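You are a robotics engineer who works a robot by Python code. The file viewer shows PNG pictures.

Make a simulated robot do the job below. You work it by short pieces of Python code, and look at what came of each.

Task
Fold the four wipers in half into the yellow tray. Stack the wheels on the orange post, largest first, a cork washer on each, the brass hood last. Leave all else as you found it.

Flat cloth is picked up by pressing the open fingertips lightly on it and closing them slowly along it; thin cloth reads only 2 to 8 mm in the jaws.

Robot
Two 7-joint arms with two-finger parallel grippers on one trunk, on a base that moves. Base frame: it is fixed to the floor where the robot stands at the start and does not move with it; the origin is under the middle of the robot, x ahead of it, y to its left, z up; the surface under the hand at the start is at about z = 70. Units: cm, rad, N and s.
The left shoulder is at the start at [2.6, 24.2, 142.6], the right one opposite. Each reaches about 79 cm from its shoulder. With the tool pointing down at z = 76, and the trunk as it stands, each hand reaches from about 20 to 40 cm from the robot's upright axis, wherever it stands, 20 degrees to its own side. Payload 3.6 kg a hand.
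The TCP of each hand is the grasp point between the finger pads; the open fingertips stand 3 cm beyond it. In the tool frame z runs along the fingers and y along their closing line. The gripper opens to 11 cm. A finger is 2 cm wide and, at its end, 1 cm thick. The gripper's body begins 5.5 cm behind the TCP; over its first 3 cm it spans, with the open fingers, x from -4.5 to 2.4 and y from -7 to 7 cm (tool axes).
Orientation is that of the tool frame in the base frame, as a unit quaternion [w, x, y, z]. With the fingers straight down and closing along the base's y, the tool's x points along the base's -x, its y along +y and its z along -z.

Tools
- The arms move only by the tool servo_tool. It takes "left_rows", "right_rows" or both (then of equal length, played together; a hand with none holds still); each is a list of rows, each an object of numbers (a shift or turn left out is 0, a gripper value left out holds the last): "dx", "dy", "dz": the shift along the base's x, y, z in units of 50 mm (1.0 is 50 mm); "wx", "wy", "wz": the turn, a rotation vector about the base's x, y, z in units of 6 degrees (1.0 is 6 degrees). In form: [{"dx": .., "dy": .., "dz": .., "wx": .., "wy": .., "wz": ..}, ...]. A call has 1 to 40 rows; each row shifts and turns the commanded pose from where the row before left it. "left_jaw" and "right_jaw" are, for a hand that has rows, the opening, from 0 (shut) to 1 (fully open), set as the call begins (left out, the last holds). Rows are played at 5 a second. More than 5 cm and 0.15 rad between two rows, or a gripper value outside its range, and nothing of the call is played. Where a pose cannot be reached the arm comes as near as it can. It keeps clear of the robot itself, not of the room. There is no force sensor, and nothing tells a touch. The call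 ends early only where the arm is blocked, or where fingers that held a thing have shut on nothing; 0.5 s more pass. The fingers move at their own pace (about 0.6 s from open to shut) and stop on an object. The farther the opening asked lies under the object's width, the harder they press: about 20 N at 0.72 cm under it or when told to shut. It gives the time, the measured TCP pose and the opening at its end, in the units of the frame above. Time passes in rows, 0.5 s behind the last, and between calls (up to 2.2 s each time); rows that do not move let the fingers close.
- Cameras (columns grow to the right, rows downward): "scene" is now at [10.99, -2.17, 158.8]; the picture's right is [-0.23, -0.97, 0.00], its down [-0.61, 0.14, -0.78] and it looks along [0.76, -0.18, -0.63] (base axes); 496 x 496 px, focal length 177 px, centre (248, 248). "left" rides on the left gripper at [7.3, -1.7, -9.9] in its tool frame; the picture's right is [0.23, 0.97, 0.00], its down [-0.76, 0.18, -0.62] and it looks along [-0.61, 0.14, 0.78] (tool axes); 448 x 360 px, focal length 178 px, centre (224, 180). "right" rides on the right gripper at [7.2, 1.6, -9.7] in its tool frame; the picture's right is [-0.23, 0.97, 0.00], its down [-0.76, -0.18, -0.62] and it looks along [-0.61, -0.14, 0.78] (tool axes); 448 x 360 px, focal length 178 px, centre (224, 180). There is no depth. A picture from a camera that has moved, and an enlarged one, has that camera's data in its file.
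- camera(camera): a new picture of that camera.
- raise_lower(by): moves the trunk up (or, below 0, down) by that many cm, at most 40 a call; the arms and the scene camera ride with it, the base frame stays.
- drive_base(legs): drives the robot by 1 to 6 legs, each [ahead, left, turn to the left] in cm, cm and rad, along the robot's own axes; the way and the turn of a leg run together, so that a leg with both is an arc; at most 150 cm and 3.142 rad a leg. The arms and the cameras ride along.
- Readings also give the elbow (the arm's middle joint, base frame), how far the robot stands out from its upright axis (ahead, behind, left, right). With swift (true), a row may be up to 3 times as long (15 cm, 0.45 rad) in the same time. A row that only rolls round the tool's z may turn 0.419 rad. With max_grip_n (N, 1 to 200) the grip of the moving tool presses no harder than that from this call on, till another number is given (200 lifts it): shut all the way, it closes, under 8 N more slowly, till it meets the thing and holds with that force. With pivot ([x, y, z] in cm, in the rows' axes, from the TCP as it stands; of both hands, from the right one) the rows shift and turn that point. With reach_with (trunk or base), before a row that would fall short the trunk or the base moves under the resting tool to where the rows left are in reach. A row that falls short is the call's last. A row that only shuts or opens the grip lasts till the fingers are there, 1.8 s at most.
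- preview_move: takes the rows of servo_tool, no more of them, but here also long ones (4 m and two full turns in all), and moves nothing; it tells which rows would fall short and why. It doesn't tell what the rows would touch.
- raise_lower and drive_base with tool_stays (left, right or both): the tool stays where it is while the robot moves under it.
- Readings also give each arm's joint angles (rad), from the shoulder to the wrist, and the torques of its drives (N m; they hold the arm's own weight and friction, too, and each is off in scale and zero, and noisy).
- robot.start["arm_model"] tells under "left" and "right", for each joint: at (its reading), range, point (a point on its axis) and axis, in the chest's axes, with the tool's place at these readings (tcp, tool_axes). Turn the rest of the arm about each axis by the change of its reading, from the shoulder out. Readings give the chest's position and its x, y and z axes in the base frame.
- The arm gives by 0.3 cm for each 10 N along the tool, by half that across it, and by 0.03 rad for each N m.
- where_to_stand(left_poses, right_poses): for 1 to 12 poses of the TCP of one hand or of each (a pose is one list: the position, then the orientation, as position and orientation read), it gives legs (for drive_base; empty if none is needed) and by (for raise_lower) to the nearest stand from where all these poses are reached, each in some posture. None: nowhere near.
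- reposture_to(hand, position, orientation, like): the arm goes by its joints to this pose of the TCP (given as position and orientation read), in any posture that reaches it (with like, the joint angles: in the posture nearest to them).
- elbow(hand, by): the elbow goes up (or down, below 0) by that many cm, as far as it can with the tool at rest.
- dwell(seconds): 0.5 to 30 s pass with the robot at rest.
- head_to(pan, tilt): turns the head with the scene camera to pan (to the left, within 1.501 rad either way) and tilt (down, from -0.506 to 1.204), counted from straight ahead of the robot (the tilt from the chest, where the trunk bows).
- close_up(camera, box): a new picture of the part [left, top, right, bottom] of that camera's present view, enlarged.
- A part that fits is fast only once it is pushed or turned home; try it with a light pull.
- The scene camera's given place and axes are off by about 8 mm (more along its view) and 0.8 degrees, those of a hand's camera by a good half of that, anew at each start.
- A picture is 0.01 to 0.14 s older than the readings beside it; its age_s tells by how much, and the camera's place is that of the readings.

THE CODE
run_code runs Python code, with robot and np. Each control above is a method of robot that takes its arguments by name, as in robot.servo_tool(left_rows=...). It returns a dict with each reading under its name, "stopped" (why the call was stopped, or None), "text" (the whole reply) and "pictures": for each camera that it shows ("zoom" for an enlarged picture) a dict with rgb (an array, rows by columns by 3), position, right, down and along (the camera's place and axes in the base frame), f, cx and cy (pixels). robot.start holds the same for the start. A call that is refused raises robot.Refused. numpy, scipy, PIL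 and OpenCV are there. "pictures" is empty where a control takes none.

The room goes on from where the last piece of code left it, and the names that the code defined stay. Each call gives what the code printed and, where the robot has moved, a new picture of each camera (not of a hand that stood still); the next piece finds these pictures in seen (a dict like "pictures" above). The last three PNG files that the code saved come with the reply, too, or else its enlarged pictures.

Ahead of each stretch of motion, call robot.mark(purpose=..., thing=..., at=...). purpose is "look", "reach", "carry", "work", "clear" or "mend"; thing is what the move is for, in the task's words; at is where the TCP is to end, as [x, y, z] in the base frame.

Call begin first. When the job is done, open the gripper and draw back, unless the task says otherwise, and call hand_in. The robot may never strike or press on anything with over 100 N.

Request:
begin()

```text
The code runs in /workdir/runs/start0.
time: 0.0
left_position: [28.21, 1.92, 89.64]
left_orientation: [-0.003, -0.001, 1.0, 0.003]
left_finger_gap: 11.0
left_joint angles: [0.112, -0.009, -0.778, 1.489, 0.675, -1.911, 1.393]
left_joint torques: [7.58, -4.65, 0.48, 5.32, 0.09, 0.09, 0.03]
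left_elbow: [7.61, 21.78, 111.79]
right_position: [40.62, -27.2, 94.29]
right_orientation: [-0.002, -0.003, 1.0, 0.003]
right_finger_gap: 11.0
right_joint angles: [0.248, -0.131, 0.257, 1.485, 2.262, 2.075, 2.19]
right_joint torques: [13.52, -0.18, -0.59, 8.73, -0.01, 0.06, 0.01]
right_elbow: [12.5, -20.88, 113.08]
trunk travel left (down, up): [-54.0, 22.3]
robot x, y, heading: [0.23, 0.11, -0.003]
stands out: [47.0, 27.0, 31.0, 35.0]
chest position: [0.65, -0.01, 142.66]
chest axes: [[0.9999, 0.0, -0.0173], [0.0, 1.0, 0.0001], [0.0173, -0.0001, 0.9999]]
head pan, tilt: [-0.23, 0.675]
at 0 s; pictures: scene, right, left
```

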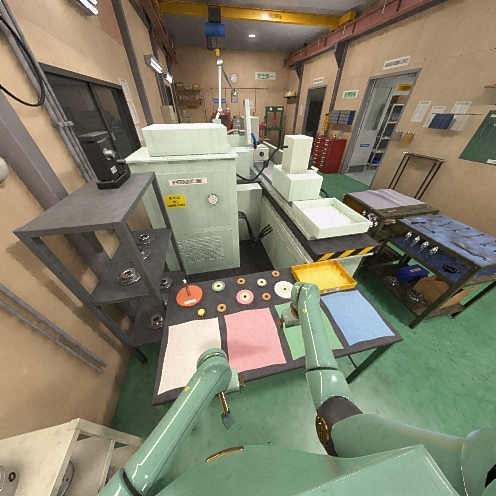

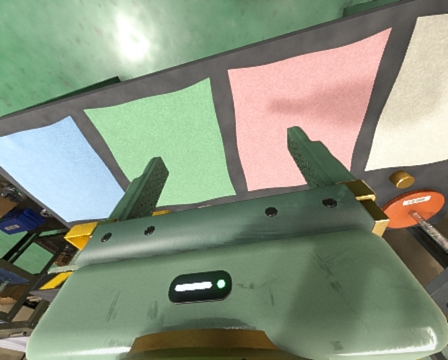

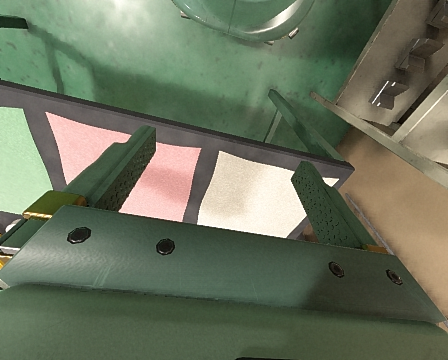

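```python
import pprint
pprint.pprint({k:v for k,v in robot.start.items() if k not in('pictures','text')})
for k,v in robot.start['pictures'].items():
    print(k,{a:b for a,b in v.items() if a!='rgb'})
r=robot.close_up(camera='scene',box=[140,220,410,420])
print(r['text'])
r=robot.close_up(camera='scene',box=[160,240,250,330])
r=robot.close_up(camera='scene',box=[225,250,315,340])
```

```text
{'arm_model': {'left': {'at': [0.1117,
                               -0.00925,
                               -0.77842,
                               1.48877,
                               0.67474,
                               -1.91166,
                               1.39312],
                        'axis': [[0.0, -1.0, 0.0001],
                                 [0.9937, 0.0, 0.1117],
                                 [-0.1117, 0.0094, 0.9937],
                                 [-0.6985, -0.712, -0.0718],
                                 [-0.7137, 0.7005, -0.0043],
                                 [-0.8581, -0.1572, 0.4888],
                                 [-0.012, -0.0068, 0.9999]],
                        'point': [[1.96, 17.38, 0.02],
                                  [1.96, 24.18, 0.02],
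                                  [3.0, 24.09, -9.28],
                                  [7.51, 21.84, -30.73],
                                  [14.24, 15.53, -33.6],
                                  [28.21, 1.81, -33.51],
                                  [28.28, 1.84, -39.01]],
                        'range': [[-1.15192, 2.96706],
                                  [-0.40143, 2.56563],
                                  [-2.56563, 2.56563],
                                  [0.03491, 2.51327],
                                  [-2.86234, 2.86234],
                                  [-2.86234, 2.86234],
                                  [-3.00197, 3.00197]],
                        'slides': [False,
                                   False,
                                   False,
                                   False,
                                   False,
                                   False,
                                   False],
                        'tcp': [28.44, 1.94, -52.51],
                        'tool_axes': [[-0.9999, -0.0009, -0.012],
                                      [-0.001, 1.0, 0.0067],
                                      [0.012, 0.0068, -0.9999]]},
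               'right': {'at': [0.24784,
                                -0.1302,
                                0.25639,
                                1.48597,
                                2.26177,
                                2.07537,
                                2.18986],
                         'axis': [[0.0, -1.0, 0.0001],
                                  [-0.9694, 0.0, -0.2456],
                                  [0.2435, 0.1297, -0.9612],
                                  [-0.215, -0.9591, -0.1839],
                                  [0.963, -0.2395, 0.1236],
                                  [0.7088, 0.51, -0.4874],
                                  [0.0134, 0.0067, -0.9999]],
                         'point': [[1.96, -17.36, 0.03],
                                   [1.96, -24.16, 0.03],
                                   [4.24, -22.95, -8.97],
                                   [12.32, -20.85, -29.36],
                                   [21.67, -22.62, -31.07],
                                   [40.52, -27.31, -28.65],
                                   [40.6, -27.27, -34.15]],
                         'range': [[-1.15192, 2.96706],
                                   [-0.40143, 2.56563],
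                                   [-2.56563, 2.56563],
                                   [0.03491, 2.51327],
                                   [-2.86234, 2.86234],
                                   [-2.86234, 2.86234],
                                   [-3.00197, 3.00197]],
                         'slides': [False,
                                    False,
                                    False,
                                    False,
                                    False,
                                    False,
                                    False],
                         'tcp': [40.78, -27.18, -47.64],
                         'tool_axes': [[-0.9999, -0.0059, -0.0134],
                                       [-0.006, 1.0, 0.0066],
                                       [0.0134, 0.0067, -0.9999]]}},
 'chest axes': [[0.9999, 0.0, -0.0173],
                [0.0, 1.0, 0.0001],
                [0.0173, -0.0001, 0.9999]],
 'chest position': [0.65, -0.01, 142.66],
 'head pan, tilt': [-0.23, 0.675],
 'left_elbow': [7.61, 21.78, 111.79],
 'left_finger_gap': 11.0,
 'left_joint angles': [0.112, -0.009, -0.778, 1.489, 0.675, -1.911, 1.393],
 'left_joint torques': [7.58, -4.65, 0.48, 5.32, 0.09, 0.09, 0.03],
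 'left_orientation': [-0.003, -0.001, 1.0, 0.003],
 'left_position': [28.21, 1.92, 89.64],
 'right_elbow': [12.5, -20.88, 113.08],
 'right_finger_gap': 11.0,
 'right_joint angles': [0.248, -0.131, 0.257, 1.485, 2.262, 2.075, 2.19],
 'right_joint torques': [13.52, -0.18, -0.59, 8.73, -0.01, 0.06, 0.01],
 'right_orientation': [-0.002, -0.003, 1.0, 0.003],
 'right_position': [40.62, -27.2, 94.29],
 'robot x, y, heading': [0.23, 0.11, -0.003],
 'stands out': [47.0, 27.0, 31.0, 35.0],
 'stopped': None,
 'time': 0.0,
 'trunk travel left (down, up)': [-54.0, 22.3]}
scene {'position': array([ 10.99,  -2.17, 158.8 ]), 'right': array([-0.2292, -0.9734,  0.    ]), 'down': array([-0.6084,  0.1433, -0.7806]), 'along': array([ 0.7598, -0.1789, -0.6251]), 'f': 177.4, 'cx': 248.0, 'cy': 248.0, 'age_s': 0.041}
right {'position': array([ 33.52, -25.65, 104.06]), 'right': array([0.2232, 0.9748, 0.0056]), 'down': array([ 0.7645, -0.1785,  0.6193]), 'along': array([ 0.6047, -0.134 , -0.7851]), 'f': 177.8, 'cx': 224.0, 'cy': 180.0, 'age_s': 0.044}
left {'position': array([21.01,  0.12, 99.54]), 'right': array([-0.2265,  0.974 ,  0.0074]), 'down': array([0.7648, 0.1731, 0.6206]), 'along': array([ 0.6033,  0.1461, -0.7841]), 'f': 177.8, 'cx': 224.0, 'cy': 180.0, 'age_s': 0.037}
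1.84 times; it has an f, cx and cy of its own
at 0 s; pictures: 002_zoom.png, 003_zoom.png, 004_zoom.png
```

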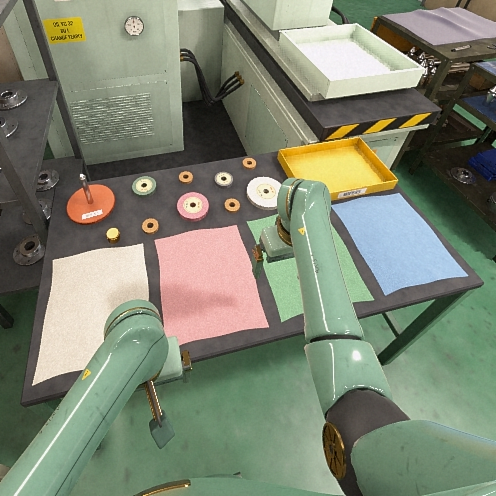

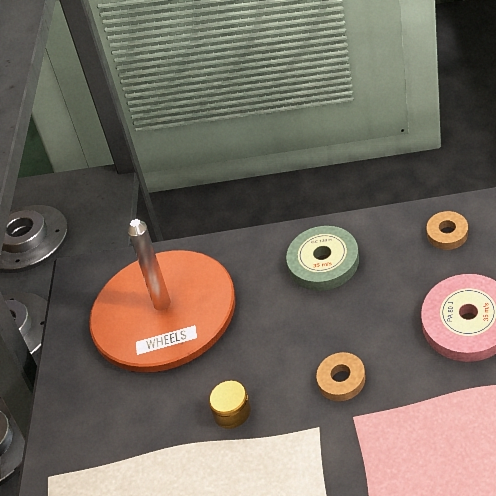

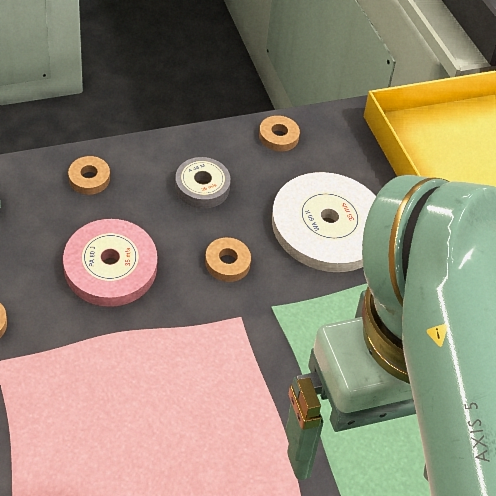

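```python
import numpy as np, cv2
from PIL import Image, ImageDraw
from scipy.spatial.transform import Rotation as Rot
def ray(p,u,v):
    d=np.array(p['along'])+np.array(p['right'])*(u-p['cx'])/p['f']+np.array(p['down'])*(v-p['cy'])/p['f']
    return np.array(p['position'],float),d/np.linalg.norm(d)
def onz(p,u,v,z):
    o,d=ray(p,u,v); return o+d*(z-o[2])/d[2]
def proj(p,X):
    X=np.array(X,float)-np.array(p['position'])
    a=X@np.array(p['along'])
    return np.stack([p['cx']+p['f']*(X@np.array(p['right']))/a,p['cy']+p['f']*(X@np.array(p['down']))/a],-1)
def tri(obs):
    A=np.zeros((3,3));b=np.zeros(3)
    for p,u,v in obs:
        o,d=ray(p,u,v);M=np.eye(3)-np.outer(d,d);A+=M;b+=M@o
    X=np.linalg.solve(A,b)
    return X,[float(np.linalg.norm(np.cross(X-ray(p,u,v)[0],ray(p,u,v)[1]))) for p,u,v in obs]
def rect(p,x0,x1,y0,y1,z,s=8,grid=5,name=None):
    # top view: up = +x, left = +y
    xs=x1-(np.arange(int((x1-x0)*s))+.5)/s; ys=y1-(np.arange(int((y1-y0)*s))+.5)/s
    X,Y=np.meshgrid(xs,ys,indexing='ij')
    P=np.stack([X,Y,np.full_like(X,z)],-1)
    uv=proj(p,P).astype(np.float32)-0.5*0
    im=cv2.remap(np.ascontiguousarray(p['rgb']),uv[...,0]-0.5,uv[...,1]-0.5,cv2.INTER_CUBIC)
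    if name:
        I=Image.fromarray(im);D=ImageDraw.Draw(I,'RGBA')
        if grid:
            for x in np.arange(np.ceil(x0/grid)*grid,x1,grid):
                D.line([(0,(x1-x)*s),(im.shape[1],(x1-x)*s)],fill=(0,255,255,70));D.text((1,(x1-x)*s),'%g'%x,fill=(255,255,0,255))
            for y in np.arange(np.ceil(y0/grid)*grid,y1,grid):
                D.line([((y1-y)*s,0),((y1-y)*s,im.shape[0])],fill=(0,255,255,70));D.text(((y1-y)*s+1,1),'%g'%y,fill=(255,255,0,255))
        I.save(name)
    return im
S0=robot.start['pictures']
Z0=robot.close_up(camera='scene',box=[140,220,410,420])['pictures']['zoom']
print({a:b for a,b in Z0.items() if a!='rgb'})
rect(Z0,20,90,-95,35,70,s=9,name='r0.png')
rect(S0['right'],20,90,-95,35,70,s=9,name='r1.png')
rect(S0['left'],20,90,-95,35,70,s=9,name='r2.png')
```

```text
{'position': array([ 10.99,  -2.17, 158.8 ]), 'right': array([-0.2292, -0.9734,  0.    ]), 'down': array([-0.6084,  0.1433, -0.7806]), 'along': array([ 0.7598, -0.1789, -0.6251]), 'f': 325.9, 'cx': 198.4, 'cy': 115.7, 'age_s': 0.041}
at 0 s; pictures: r0.png, r1.png, r2.png
```

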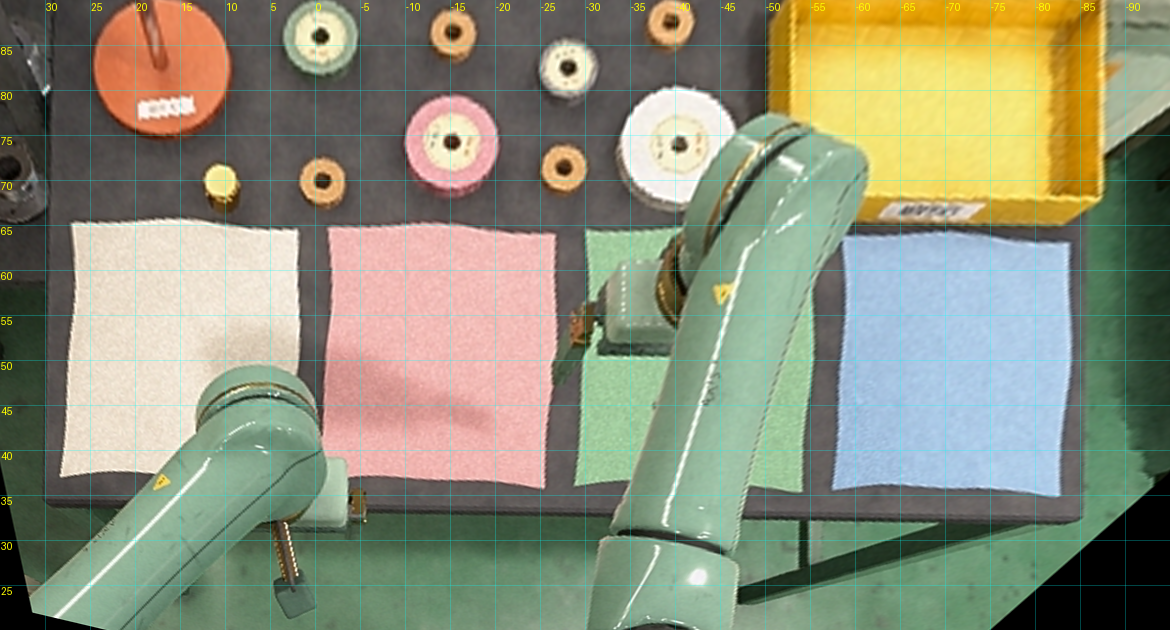

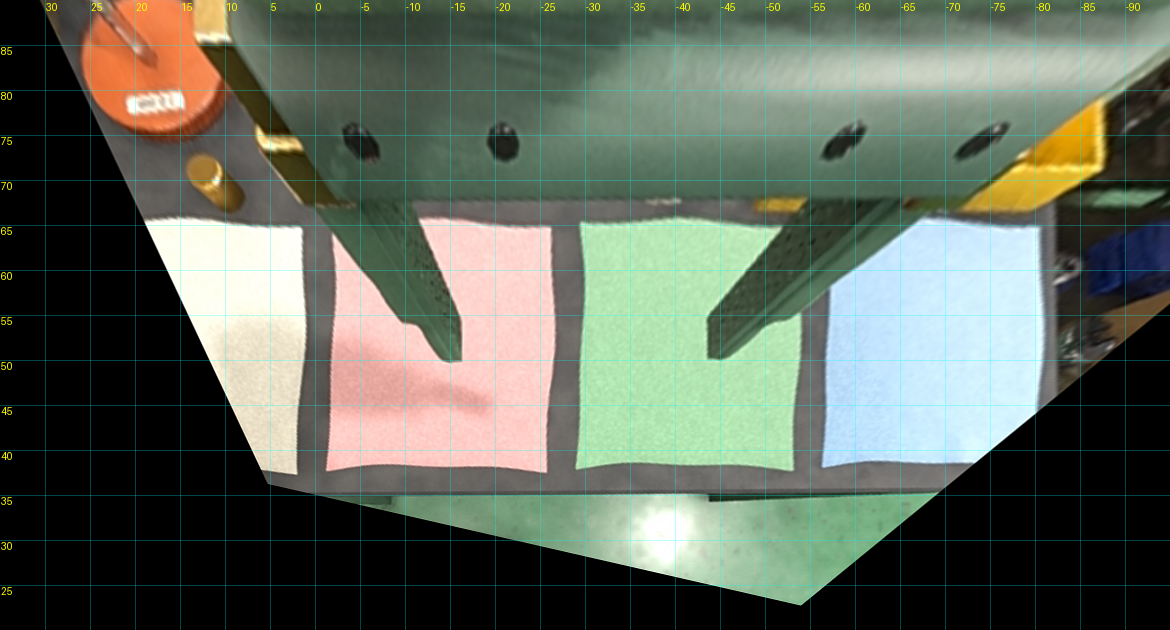

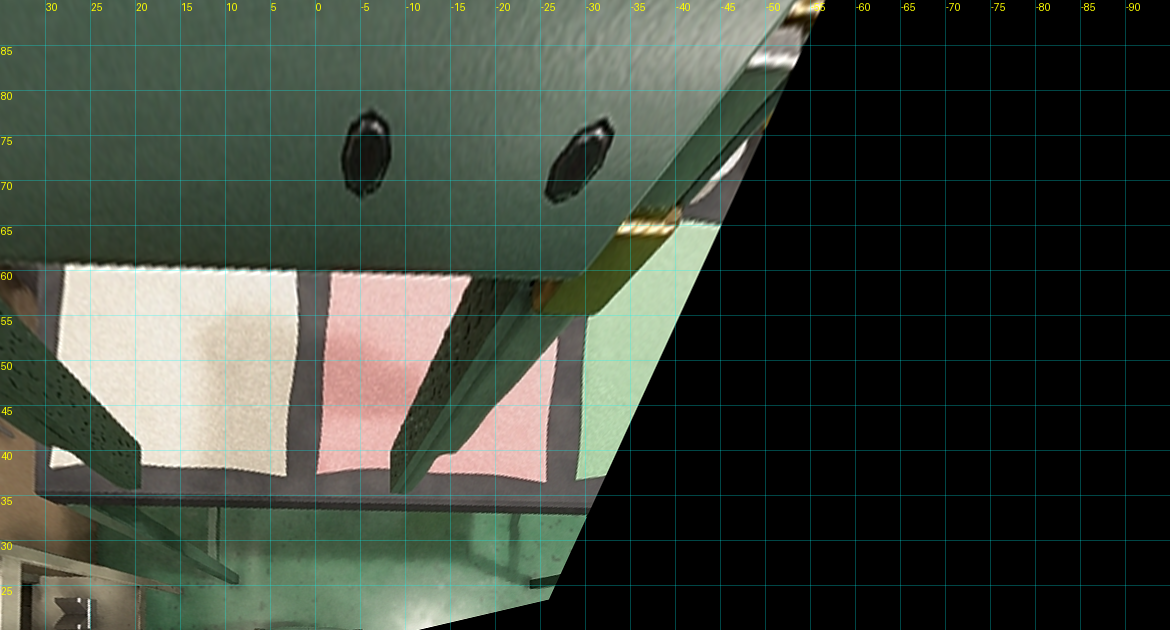

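```python
Zt=robot.close_up(camera='scene',box=[280,240,370,330])['pictures']['zoom']
Zp=robot.close_up(camera='scene',box=[150,250,233,333])['pictures']['zoom']
Image.fromarray(Zt['rgb']).resize((992,992),Image.BICUBIC).save('a.png')
Image.fromarray(Zp['rgb']).resize((992,992),Image.BICUBIC).save('b.png')
rect(Z0,55,100,-95,35,70,s=10,name='r0.png')
```

```text
at 0 s; pictures: a.png, b.png, r0.png
```

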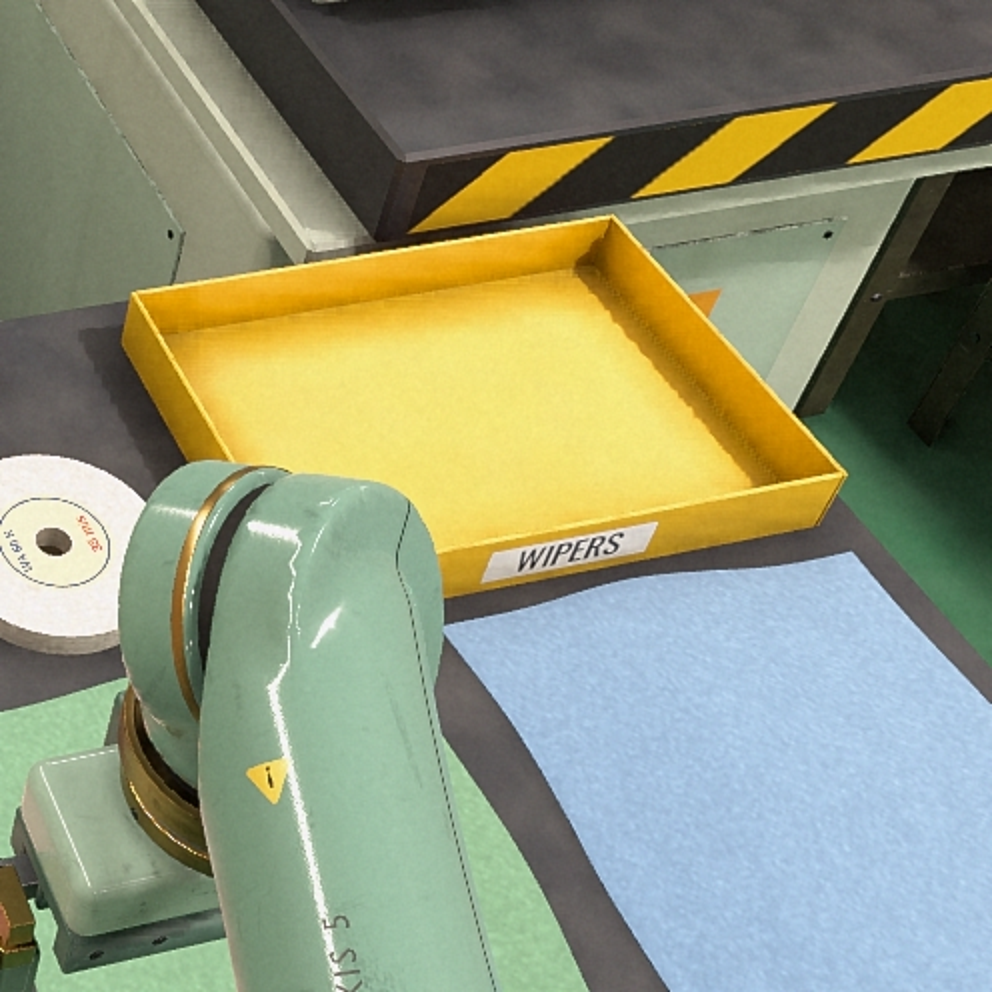

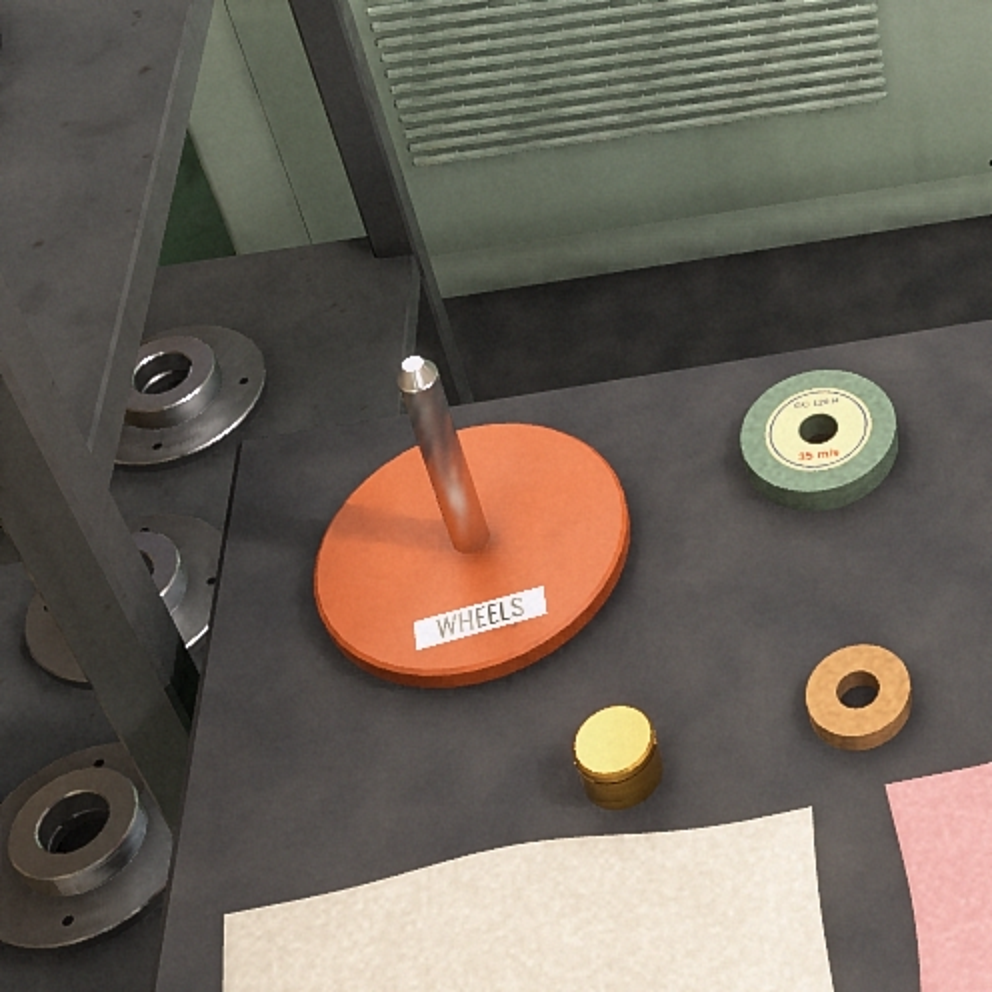

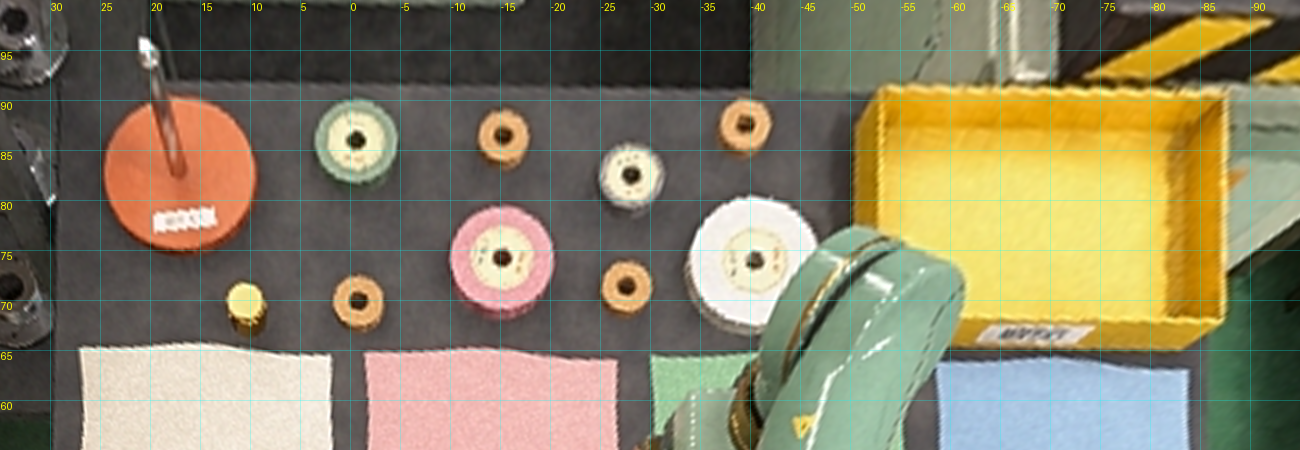

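```python
def quat(R):
    q=Rot.from_matrix(R).as_quat(); return [float(q[3]),float(q[0]),float(q[1]),float(q[2])]
def mat(q): return Rot.from_quat([q[1],q[2],q[3],q[0]]).as_matrix()
R0=np.array([[-1,0,0],[0,1,0],[0,0,-1.]])
def Rz(a): return Rot.from_euler('z',a,degrees=True).as_matrix()
def Ry(a): return Rot.from_euler('y',a,degrees=True).as_matrix()
def Rx(a): return Rot.from_euler('x',a,degrees=True).as_matrix()
RL=Rz(-90)@R0; RR=Rz(90)@R0
def pose(p,R): return [float(a) for a in p]+quat(R)
# tray corners
for n,(u,v) in dict(bl_top=(133,293),bl_bot=(122,342),br_top=(613,215),br_in=(578,268),fr_top=(847,474),fr_bot=(820,526)).items():
    print(n,[np.round(onz(Zt,u/2,v/2,z),1) for z in (70,74,74.5,75)])
print('post base',onz(Zp,472/2,540/2,71.3),'tip',[np.round(onz(Zp,414/2,363/2,z),1) for z in (82,83,84,85,86)])
def wts(l,r):
    kw={}
    if l: kw['left_poses']=l
    if r: kw['right_poses']=r
    print(robot.where_to_stand(**kw)['text'])
wts([pose([51,-4,73],RL)],[pose([51,-23,73],RR)])
wts([pose([51,-60,73],RL),pose([82,-57,90],RL),pose([69,-57,74],RL)],[pose([51,-80,73],RR),pose([82,-76,90],RR),pose([69,-76,74],RR)])
wts([pose([51,-60,73],RL),pose([70,-57,90],RL),pose([83,-57,74],RL)],[pose([51,-80,73],RR),pose([70,-76,90],RR),pose([83,-76,74],RR)])
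wts([pose([82,17,73],R0),pose([82,17,92],R0)],None)
wts([pose([82,24,73],RL),pose([82,24,92],RL)],[pose([82,10,73],RR),pose([82,10,92],RR)])
```

```text
bl_top [array([ 91.3, -53.1,  70. ]), array([ 87.7, -50.8,  74. ]), array([ 87.2, -50.6,  74.5]), array([ 86.8, -50.3,  75. ])]
bl_bot [array([ 87.4, -50.7,  70. ]), array([ 84. , -48.5,  74. ]), array([ 83.5, -48.2,  74.5]), array([ 83.1, -47.9,  75. ])]
br_top [array([ 90.8, -87.6,  70. ]), array([ 87.2, -83.8,  74. ]), array([ 86.7, -83.3,  74.5]), array([ 86.3, -82.8,  75. ])]
br_in [array([ 86.8, -82.3,  70. ]), array([ 83.4, -78.7,  74. ]), array([ 82.9, -78.3,  74.5]), array([ 82.5, -77.8,  75. ])]
fr_top [array([ 67.9, -87.4,  70. ]), array([ 65.3, -83.6,  74. ]), array([ 65. , -83.1,  74.5]), array([ 64.7, -82.6,  75. ])]
fr_bot [array([ 65. , -83.3,  70. ]), array([ 62.5, -79.6,  74. ]), array([ 62.2, -79.2,  74.5]), array([ 61.9, -78.7,  75. ])]
post base [81.75913666 16.77028753 71.3       ] tip [array([84.1, 17.3, 82. ]), array([83.1, 17.1, 83. ]), array([82.2, 16.8, 84. ]), array([81.2, 16.6, 85. ]), array([80.3, 16.3, 86. ])]
legs: []
by: -40.0
legs: [[22.5, -45.0, 0.0], [0.0, 0.0, -0.262]]
by: -40.0
legs: [[22.5, -45.0, 0.0], [0.0, 0.0, -0.262]]
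by: -40.0
legs: [[22.5, 0.0, 0.0]]
by: -40.0
legs: [[22.5, 0.0, 0.0], [0.0, 0.0, 0.262]]
by: -40.0
at 0 s; pictures: scene
```

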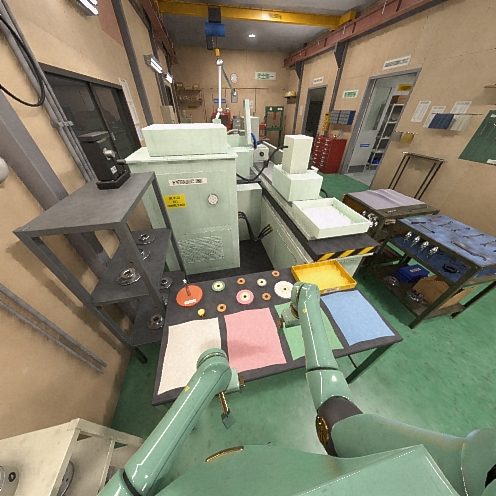

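```python
AM=robot.start['arm_model']
def fk(h,q):
    m=AM[h];R=np.eye(3);t=np.zeros(3);pts=[];axs=[]
    for i in range(7):
        a=np.array(m['axis'][i]);a=a/np.linalg.norm(a);p=np.array(m['point'][i])
        pts.append(R@p+t);axs.append(R@a)
        Ri=Rot.from_rotvec(a*(q[i]-m['at'][i])).as_matrix()
        t=R@(p-Ri@p)+t;R=R@Ri
    return R@np.array(m['tcp'])+t,R@np.array(m['tool_axes']).T,np.array(pts),np.array(axs)
def ik(h,p,R,q0,iters=60,marg=0.05):
    q=np.array(q0,float);lo,hi=np.array(AM[h]['range']).T
    for _ in range(iters):
        P,Rc,pts,axs=fk(h,q)
        e=np.r_[(p-P)/30,Rot.from_matrix(R@Rc.T).as_rotvec()]
        if np.linalg.norm(e)<1e-4:break
        J=np.vstack([np.cross(axs,P-pts).T/30,axs.T])
        free=np.ones(7,bool)
        for k in range(3):
            Jf=J*free
            dq=Jf.T@np.linalg.solve(Jf@Jf.T+1e-3*np.eye(6),e)
            bad=((q+dq<lo+marg)&(dq<0))|((q+dq>hi-marg)&(dq>0))
            if not (bad&free).any():break
            free&=~bad
        q=np.clip(q+dq*min(1,0.3/np.abs(dq).max()),lo+marg,hi-marg)
    return q,np.linalg.norm(e),pts
def path_ik(h,wps,chest,q0,head=0,n=8):
    C=Rz(head);q=np.array(q0);P,Rc,_,_=fk(h,q);P=C@P+chest;Rc=C@Rc
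    for p,R in wps:
        p=np.array(p,float);rv=Rot.from_matrix(R@Rc.T).as_rotvec()
        for s in np.arange(1,n+1)/n:
            q,e,pts=ik(h,C.T@(P+(p-P)*s-chest),C.T@Rot.from_rotvec(rv*s).as_matrix()@Rc,q)
        P,Rc=p,R
        print(h,p,'err %.3f'%e,np.round(q,2),'elbow',np.round(C@pts[3]+chest))
    return q
qL=robot.start['left_joint angles'];qR=robot.start['right_joint angles']
for ch in ([10,-55,115],[15,-55,115],[15,-66,115]):
  ch=np.array(ch,float);print('chest',ch)
  for h,R,q,dy in(('left',RL,qL,9.5),('right',RR,qR,-9.5)):
    path_ik(h,[([51,-42+dy,90],R),([51,-42+dy,73],R),([51,-42+dy,91],R),([82,-67+dy,90],Ry(-35)@R),([69,-67+dy,74],Ry(-45)@R)],ch,q)
z=robot.close_up(camera='left',box=[100,0,400,150])
```

```text
chest [ 10. -55. 115.]
left [ 51.  -32.5  90. ] err 0.000 [ 0.75  0.61 -0.67  1.91  2.26 -2.81  0.53] elbow [ 32. -14.  97.]
left [ 51.  -32.5  73. ] err 0.000 [ 0.29  0.2  -0.27  1.63  1.17 -2.37 -0.4 ] elbow [ 24. -25.  86.]
left [ 51.  -32.5  91. ] err 0.000 [ 0.81  0.65 -0.72  1.91  2.26 -2.74  0.5 ] elbow [ 32. -14.  99.]
left [ 82.  -57.5  90. ] err 0.172 [ 1.28 -0.24 -1.01  0.43  0.82 -1.16 -0.55] elbow [ 41. -41. 108.]
left [ 69.  -57.5  74. ] err 0.000 [ 1.07 -0.13 -1.74  0.74  0.68 -1.    0.17] elbow [ 39. -38. 100.]
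right [ 51.  -51.5  90. ] err 0.000 [ 0.93 -0.07 -0.94  1.48  2.69  2.78  1.48] elbow [ 38. -75.  98.]
right [ 51.  -51.5  73. ] err 0.000 [ 0.54 -0.21 -0.71  1.18  2.6   2.14  1.58] elbow [ 29. -71.  90.]
right [ 51.  -51.5  91. ] err 0.000 [ 0.97 -0.05 -0.97  1.49  2.77  2.76  1.53] elbow [ 39. -75.  99.]
right [ 82.  -76.5  90. ] err 0.000 [ 1.22 -0.04 -0.05  0.4   2.81  1.19  1.31] elbow [ 42. -78. 107.]
right [ 69.  -76.5  74. ] err 0.000 [ 0.4  -0.03 -0.05  1.28  2.8   1.04  1.36] elbow [ 27. -78.  87.]
chest [ 15. -55. 115.]
left [ 51.  -32.5  90. ] err 0.000 [ 0.68  0.7  -0.67  2.11  2.33 -2.81  0.66] elbow [ 34. -12.  97.]
left [ 51.  -32.5  73. ] err 0.000 [ 0.13  0.2  -0.23  1.84  1.2  -2.47 -0.32] elbow [ 24. -25.  85.]
left [ 51.  -32.5  91. ] err 0.000 [ 0.75  0.75 -0.74  2.12  2.3  -2.69  0.61] elbow [ 35. -11.  99.]
left [ 82.  -57.5  90. ] err 0.034 [ 1.39 -0.26 -1.57  0.4   1.33 -1.12 -0.44] elbow [ 46. -42. 110.]
left [ 69.  -57.5  74. ] err 0.000 [ 1.13 -0.02 -1.9   1.08  0.73 -1.21  0.46] elbow [ 45. -34. 101.]
right [ 51.  -51.5  90. ] err 0.042 [ 0.88 -0.01 -1.04  1.68  2.76  2.77  1.66] elbow [ 42. -76.  96.]
right [ 51.  -51.5  73. ] err 0.000 [ 0.49 -0.1  -0.89  1.41  2.67  2.23  1.7 ] elbow [ 33. -74.  89.]
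right [ 51.  -51.5  91. ] err 0.050 [ 0.9  -0.01 -1.03  1.69  2.75  2.8   1.64] elbow [ 42. -76.  97.]
right [ 82.  -76.5  90. ] err 0.000 [ 0.91  0.06 -0.22  1.04  2.81  1.58  1.27] elbow [ 43. -81.  98.]
right [ 69.  -76.5  74. ] err 0.000 [ 0.23  0.06 -0.16  1.52  2.8   1.13  1.45] elbow [ 27. -81.  85.]
chest [ 15. -66. 115.]
left [ 51.  -32.5  90. ] err 0.000 [ 0.44  0.85 -0.3   2.07  2.32 -2.81  0.32] elbow [ 28. -19.  97.]
left [ 51.  -32.5  73. ] err 0.000 [ 0.1   0.24  0.09  1.79  1.19 -2.45 -0.65] elbow [ 23. -34.  85.]
left [ 51.  -32.5  91. ] err 0.000 [ 0.5   0.92 -0.38  2.07  2.27 -2.67  0.24] elbow [ 29. -18.  99.]
left [ 82.  -57.5  90. ] err 0.000 [ 1.06 -0.05 -0.62  0.84  0.66 -1.48 -0.63] elbow [ 45. -45. 102.]
left [ 69.  -57.5  74. ] err 0.000 [ 0.49  0.16 -0.82  1.38  0.23 -1.26 -0.34] elbow [ 33. -39.  89.]
right [ 51.  -51.5  90. ] err 0.164 [ 0.87 -0.23 -1.02  1.53  2.53  2.81  1.56] elbow [ 41. -81.  97.]
right [ 51.  -51.5  73. ] err 0.214 [ 0.44 -0.23 -0.95  1.4   2.53  2.22  1.78] elbow [ 31. -81.  89.]
right [ 51.  -51.5  91. ] err 0.187 [ 0.9  -0.23 -1.03  1.53  2.53  2.81  1.55] elbow [ 41. -81.  98.]
right [ 82.  -76.5  90. ] err 0.000 [ 0.98 -0.13 -0.31  0.89  2.69  1.52  1.46] elbow [ 44. -85. 100.]
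right [ 69.  -76.5  74. ] err 0.000 [ 0.3  -0.06 -0.38  1.42  2.56  1.17  1.71] elbow [ 29. -87.  86.]
at 0 s; pictures: 014_zoom.png
```

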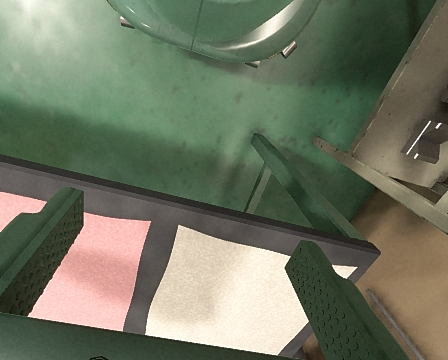

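```python
zz=z['pictures']['zoom']
print('leg',onz(zz,255,133,0),'cab foot',onz(zz,318,143,0),'base front',onz(zz,225,62,10),onz(zz,225,62,20))
s=S0['scene']
print('leg right foot',onz(s,348,381,0),'table FR',onz(s,403,338,70),'table FL',onz(s,152,405,70),'BL',onz(s,168,281,70))
for u,v in[(82,418),(143,441),(0,440)]:
    print('cab top',[np.round(onz(s,u,v,zz_)) for zz_ in(70,80,90,100)])
for u,v in[(152,172),(100,230),(18,232),(140,357),(186,283)]:
    print('rack',[np.round(onz(s,u,v,zz_)) for zz_ in(0,110,120,130)])
a=robot.close_up(camera='scene',box=[0,130,250,380])
a=robot.close_up(camera='scene',box=[0,330,166,496])
a=robot.close_up(camera='left',box=[270,0,448,180])
```

```text
leg [34.82117602 28.51106576  0.        ] cab foot [32.83373069 51.19052415  0.        ] base front [19.14604244 11.24050463 10.        ] [19.35421282  9.99854521 20.        ]
leg right foot [ 33.88139524 -83.53856864   0.        ] table FR [ 32.80755507 -85.36695495  70.        ] table FL [34.29737467 29.86142621 70.        ] BL [97.44724416 30.88263665 70.        ]
cab top [array([36., 54., 70.]), array([33., 48., 80.]), array([31., 41., 90.]), array([ 28.,  35., 100.])]
cab top [array([25., 31., 70.]), array([23., 27., 80.]), array([22., 24., 90.]), array([ 20.,  20., 100.])]
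cab top [array([36., 79., 70.]), array([34., 70., 80.]), array([31., 60., 90.]), array([ 28.,  51., 100.])]
rack [array([636., 154.,   0.]), array([203.,  46., 110.]), array([164.,  36., 120.]), array([124.,  26., 130.])]
rack [array([306., 178.,   0.]), array([102.,  53., 110.]), array([ 83.,  42., 120.]), array([ 64.,  30., 130.])]
rack [array([329., 304.,   0.]), array([109.,  92., 110.]), array([ 89.,  73., 120.]), array([ 69.,  53., 130.])]
rack [array([87., 70.,  0.]), array([ 34.,  20., 110.]), array([ 29.,  15., 120.]), array([ 25.,  11., 130.])]
rack [array([158.,  36.,   0.]), array([ 56.,  10., 110.]), array([ 47.,   7., 120.]), array([ 38.,   5., 130.])]
at 0 s; pictures: 015_zoom.png, 016_zoom.png, 017_zoom.png
```

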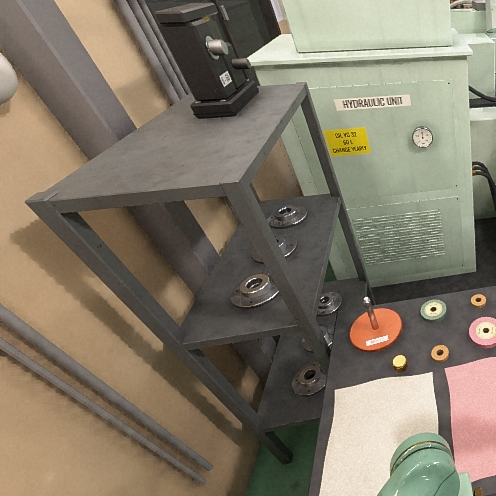

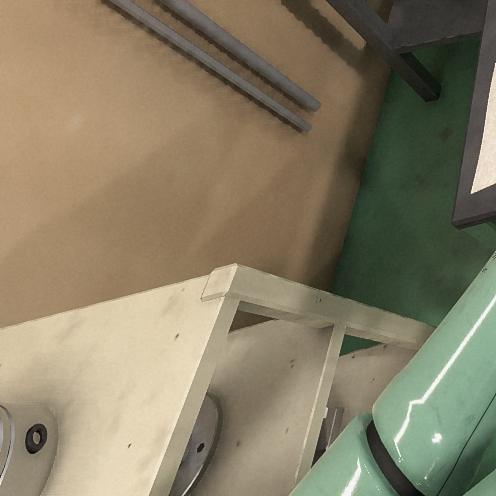

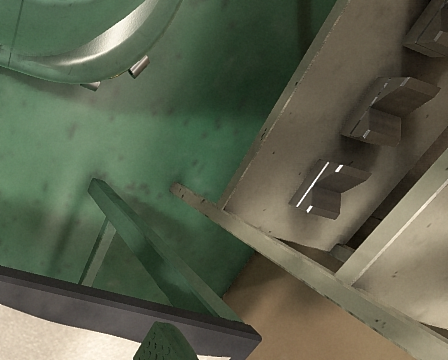

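```python
last=robot.start
def show(r):
    global last; last=r
    print('t',r['time'],'stopped',r['stopped'],'base',r['robot x, y, heading'],'chest',r['chest position'],'out',r['stands out'])
    for h in('left','right'):
        print(' ',h,r[h+'_position'],r[h+'_orientation'],'gap',r[h+'_finger_gap'],'elbow',r[h+'_elbow'],'\n     q',r[h+'_joint angles'],'tau',r[h+'_joint torques'])
robot.mark(purpose='reach',thing='beige wiper',at=[51,24,78])
r=robot.raise_lower(by=-23,tool_stays='both');show(r);print(r['text'])
```

```text
t 1.4 stopped None base [0.23, 0.11, -0.003] chest [1.06, -0.01, 138.34] out [46.0, 27.0, 30.0, 35.0]
  left [28.21, 1.92, 89.71] [-0.003, -0.001, 1.0, 0.003] gap 11.0 elbow [6.61, 20.9, 107.29] 
     q [0.072, -0.045, -0.719, 1.658, 0.737, -2.143, 1.463] tau [7.5, -4.63, -0.44, 5.09, 0.0, 0.17, -0.03]
  right [40.63, -27.22, 94.3] [-0.002, -0.003, 1.0, 0.003] gap 11.0 elbow [12.61, -22.2, 108.51] 
     q [0.248, -0.08, 0.182, 1.637, 2.162, 2.335, 2.08] tau [13.78, -0.06, 0.02, 8.29, 0.09, -0.02, 0.04]
time: 1.4
left_position: [28.21, 1.92, 89.71]
left_orientation: [-0.003, -0.001, 1.0, 0.003]
left_finger_gap: 11.0
left_joint angles: [0.072, -0.045, -0.719, 1.658, 0.737, -2.143, 1.463]
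left_joint torques: [7.5, -4.63, -0.44, 5.09, 0.0, 0.17, -0.03]
left_elbow: [6.61, 20.9, 107.29]
left hand out of reach, approached as far as the arm can: row 1
right_position: [40.63, -27.22, 94.3]
right_orientation: [-0.002, -0.003, 1.0, 0.003]
right_finger_gap: 11.0
right_joint angles: [0.248, -0.08, 0.182, 1.637, 2.162, 2.335, 2.08]
right_joint torques: [13.78, -0.06, 0.02, 8.29, 0.09, -0.02, 0.04]
right_elbow: [12.61, -22.2, 108.51]
trunk travel left (down, up): [-49.7, 26.6]
robot x, y, heading: [0.23, 0.11, -0.003]
stands out: [46.0, 27.0, 30.0, 35.0]
chest position: [1.06, -0.01, 138.34]
chest axes: [[0.9996, 0.0, -0.029], [0.0, 1.0, 0.0], [0.029, 0.0, 0.9996]]
head pan, tilt: [-0.23, 0.675]
at 1 s; pictures: scene
```

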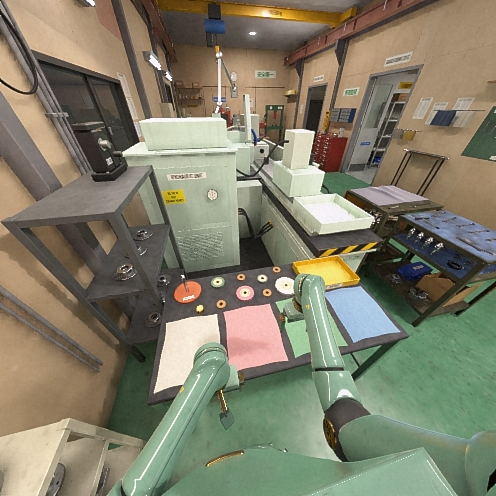

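```python
from scipy.interpolate import PchipInterpolator
def cur(h): return np.array(last[h+'_position'],float),mat(last[h+'_orientation'])
def dense(start,wps,smooth=True,N=400):
    P=[np.array(start[0],float)]+[np.array(w[0],float) for w in wps]
    Rs=[start[1]]
    for w in wps: Rs.append(Rs[-1] if w[1] is None else w[1])
    return np.array(P),Rs
def seglen(P,Rs,v,w):
    return np.array([max(np.linalg.norm(P[i+1]-P[i])/v,np.linalg.norm(Rot.from_matrix(Rs[i+1]@Rs[i].T).as_rotvec())/w,1e-3) for i in range(len(P)-1)])
def make_rows(paths,v=3.5,w=0.12,n=None,ease=True,linear=False):
    # paths: {hand:[(p,R),...]} with equal number of waypoints
    D={h:dense(cur(h),wp) for h,wp in paths.items()}
    L=np.max([seglen(*D[h],v,w) for h in D],axis=0);T=np.r_[0,np.cumsum(L)]
    if n is None:n=int(np.ceil(T[-1]*(1.15 if ease else 1)))
    while True:
        s=np.arange(n+1)/n
        if ease and n>=4:
            a=min(0.3,2.0/n);ss=np.linspace(0,1,1001);vel=np.minimum(1,np.minimum(ss,1-ss)/a+0.25);c=np.cumsum(vel);c=(c-c[0])/(c[-1]-c[0]);s=np.interp(s,ss,c)
        t=s*T[-1];out={};ok=True
        for h,(P,Rs) in D.items():
            X=np.array([np.interp(t,T,P[:,k]) for k in range(3)]).T if (linear or len(P)<3) else PchipInterpolator(T,P)(t)
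            RRs=[]
            for tt in t:
                i=min(np.searchsorted(T,tt,side='right')-1,len(L)-1);f=(tt-T[i])/L[i]
                RRs.append(Rot.from_rotvec(f*Rot.from_matrix(Rs[i+1]@Rs[i].T).as_rotvec()).as_matrix()@Rs[i])
            rows=[]
            for k in range(n):
                d=(X[k+1]-X[k]);rv=Rot.from_matrix(RRs[k+1]@RRs[k].T).as_rotvec()
                if np.linalg.norm(d)>4.95 or np.linalg.norm(rv)>0.148: ok=False
                d=d/5;rv=np.degrees(rv)/6
                rows.append(dict(zip(('dx','dy','dz','wx','wy','wz'),[round(float(a),5) for a in np.r_[d,rv]])))
            out[h+'_rows']=rows
        if ok:return out
        n+=1
def prev(left=None,right=None,**k):
    paths={h:p for h,p in(('left',left),('right',right)) if p}
    rows=make_rows(paths,**k);print('rows',len(list(rows.values())[0]))
    t=robot.preview_move(**rows)['text'];print(t);return t
def go(left=None,right=None,lj=None,rj=None,grip=None,extra={},quiet=False,**k):
    paths={h:p for h,p in(('left',left),('right',right)) if p}
    kw=make_rows(paths,**k)
    if lj is not None:kw['left_jaw']=lj/11
    if rj is not None:kw['right_jaw']=rj/11
    if grip is not None:kw['max_grip_n']=grip
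    r=robot.servo_tool(**kw,**extra)
    global last;last=r
    if not quiet:show(r)
    for l in r['text'].split('\n'):
        if 'reach' in l or 'block' in l or 'short' in l or 'stop' in l: print('!!',l)
    return r
prev(left=[([45,24.5,90],RL)],right=[([45,0,92],RR)])
prev(left=[([41,19.5,92],RL)],right=[([41,0.5,92],RR)])
prev(left=[([41,19.5,92],RL)])
```

```text
rows 16
every row is in reach
rows 16
every row is in reach
rows 16
every row is in reach
at 1 s; pictures: scene
```

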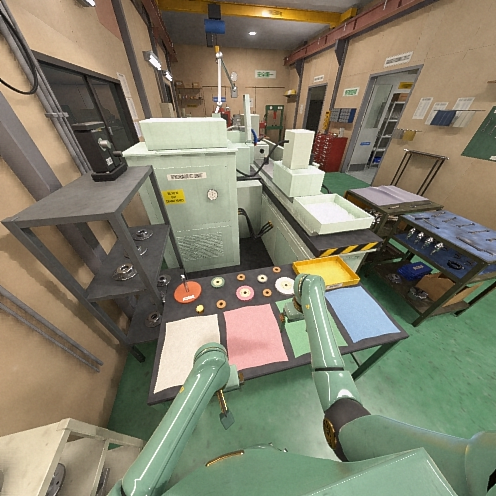

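```python
robot.mark(purpose='reach',thing='beige wiper',at=[41,19.5,81])
r=go(left=[([41,19.5,97],RL)],right=[([41,0.5,97],RR)],lj=5,rj=5)
r=robot.raise_lower(by=-16);show(r);print(r['chest axes'],r['trunk travel left (down, up)'])
```

```text
t 5.0 stopped None base [0.23, 0.11, -0.003] chest [1.07, 0.02, 138.38] out [47.0, 27.0, 43.0, 30.0]
  left [40.98, 19.52, 96.93] [0.0, 0.708, 0.706, -0.001] gap 4.99 elbow [17.09, 35.59, 112.81] 
     q [0.452, 0.429, -0.648, 1.686, 1.377, -2.204, -0.147] tau [12.1, 1.77, 3.53, 4.54, -0.06, -0.01, 0.06]
  right [40.97, 0.5, 96.97] [0.001, 0.708, -0.706, 0.001] gap 5.02 elbow [18.39, -17.1, 111.88] 
     q [0.478, -0.171, -0.639, 1.353, 2.449, 2.285, 1.419] tau [15.62, -4.83, 1.18, 8.57, -0.09, 0.09, -0.04]
t 7.5 stopped None base [0.23, 0.11, -0.003] chest [4.19, 0.02, 122.38] out [47.0, 27.0, 49.0, 30.0]
  left [40.98, 19.54, 80.99] [0.001, 0.708, 0.707, 0.0] gap 4.99 elbow [22.3, 41.6, 101.7] 
     q [0.728, 0.67, -1.047, 1.819, 1.47, -1.92, -0.009] tau [11.84, 2.09, 5.29, 3.14, -0.02, 0.09, -0.01]
  right [40.89, 0.48, 81.05] [0.001, 0.707, -0.707, 0.0] gap 5.02 elbow [19.61, -18.29, 94.5] 
     q [0.496, -0.131, -0.695, 1.494, 2.398, 2.379, 1.412] tau [13.53, -5.02, 1.64, 8.19, 0.04, -0.07, 0.07]
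[[0.9932, 0.0, -0.1161], [0.0, 1.0, -0.0001], [0.1161, 0.0001, 0.9932]] [-33.7, 42.6]
at 7 s; pictures: scene, right, left
```

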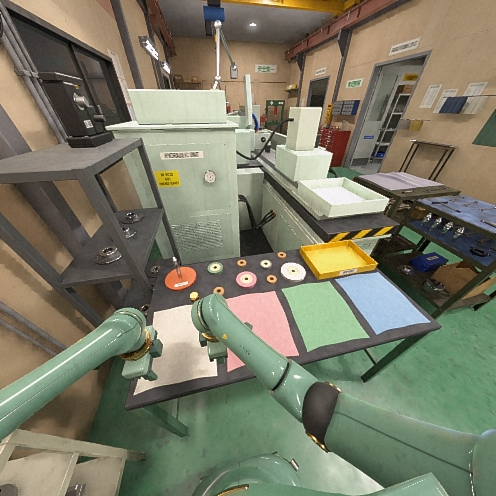

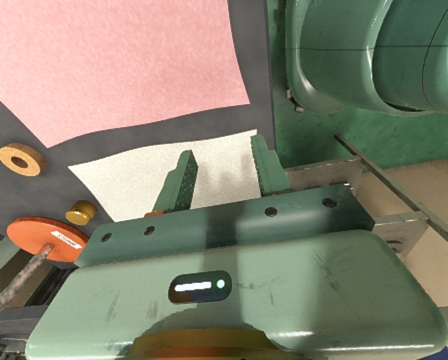

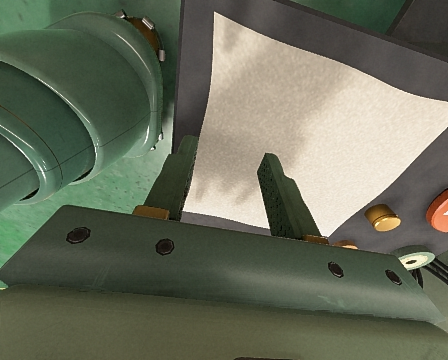

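```python
S1=dict(seen)
for k,v in S1.items(): print(k,{a:b for a,b in v.items() if a!='rgb'})
def ony(p,u,v,y):
    o,d=ray(p,u,v); return o+d*(y-o[1])/d[1]
for u,v in[(286,30),(352,50),(372,55),(408,55),(447,60)]: print('trunk',np.round(ony(S1['right'],u,v,0),1))
for u,v in[(150,110),(102,150),(47,190),(2,200)]: print('trunk L',np.round(ony(S1['left'],u,v,0),1))
Z1=robot.close_up(camera='scene',box=[115,200,445,430])['pictures']['zoom']
rect(Z1,28,95,-90,35,70,s=9,name='r0.png')
a=rect(S1['right'],28,75,-30,35,70,s=14,name='r1.png')
b=rect(S1['left'],28,75,-30,35,70,s=14,name='r2.png')
```

```text
scene {'position': array([ 15.55,  -2.14, 138.37]), 'right': array([-2.292e-01, -9.734e-01,  1.000e-04]), 'down': array([-0.6082,  0.1431, -0.7808]), 'along': array([ 0.76  , -0.179 , -0.6248]), 'f': 177.4, 'cx': 248.0, 'cy': 248.0, 'age_s': 0.034}
right {'position': array([39.27, -6.65, 90.82]), 'right': array([-9.736e-01,  2.281e-01,  4.000e-04]), 'down': array([0.1789, 0.7628, 0.6215]), 'along': array([ 0.1414,  0.6052, -0.7834]), 'f': 177.8, 'cx': 224.0, 'cy': 180.0, 'age_s': 0.037}
left {'position': array([39.34, 26.87, 90.86]), 'right': array([0.9748, 0.2232, 0.0018]), 'down': array([ 0.173 , -0.7611,  0.6252]), 'along': array([ 0.141 , -0.6091, -0.7805]), 'f': 177.8, 'cx': 224.0, 'cy': 180.0, 'age_s': 0.03}
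trunk [ -17.1    0.  -120.2]
trunk [17.6  0.  51.9]
trunk [18.8  0.  59.5]
trunk [17.6  0.  64.2]
trunk [18.1  0.  69.6]
trunk L [17.1  0.  22.2]
trunk L [15.7  0.  53.2]
trunk L [14.1 -0.  67.9]
trunk L [10.2  0.  71.2]
at 7 s; pictures: r0.png, r1.png, r2.png
```

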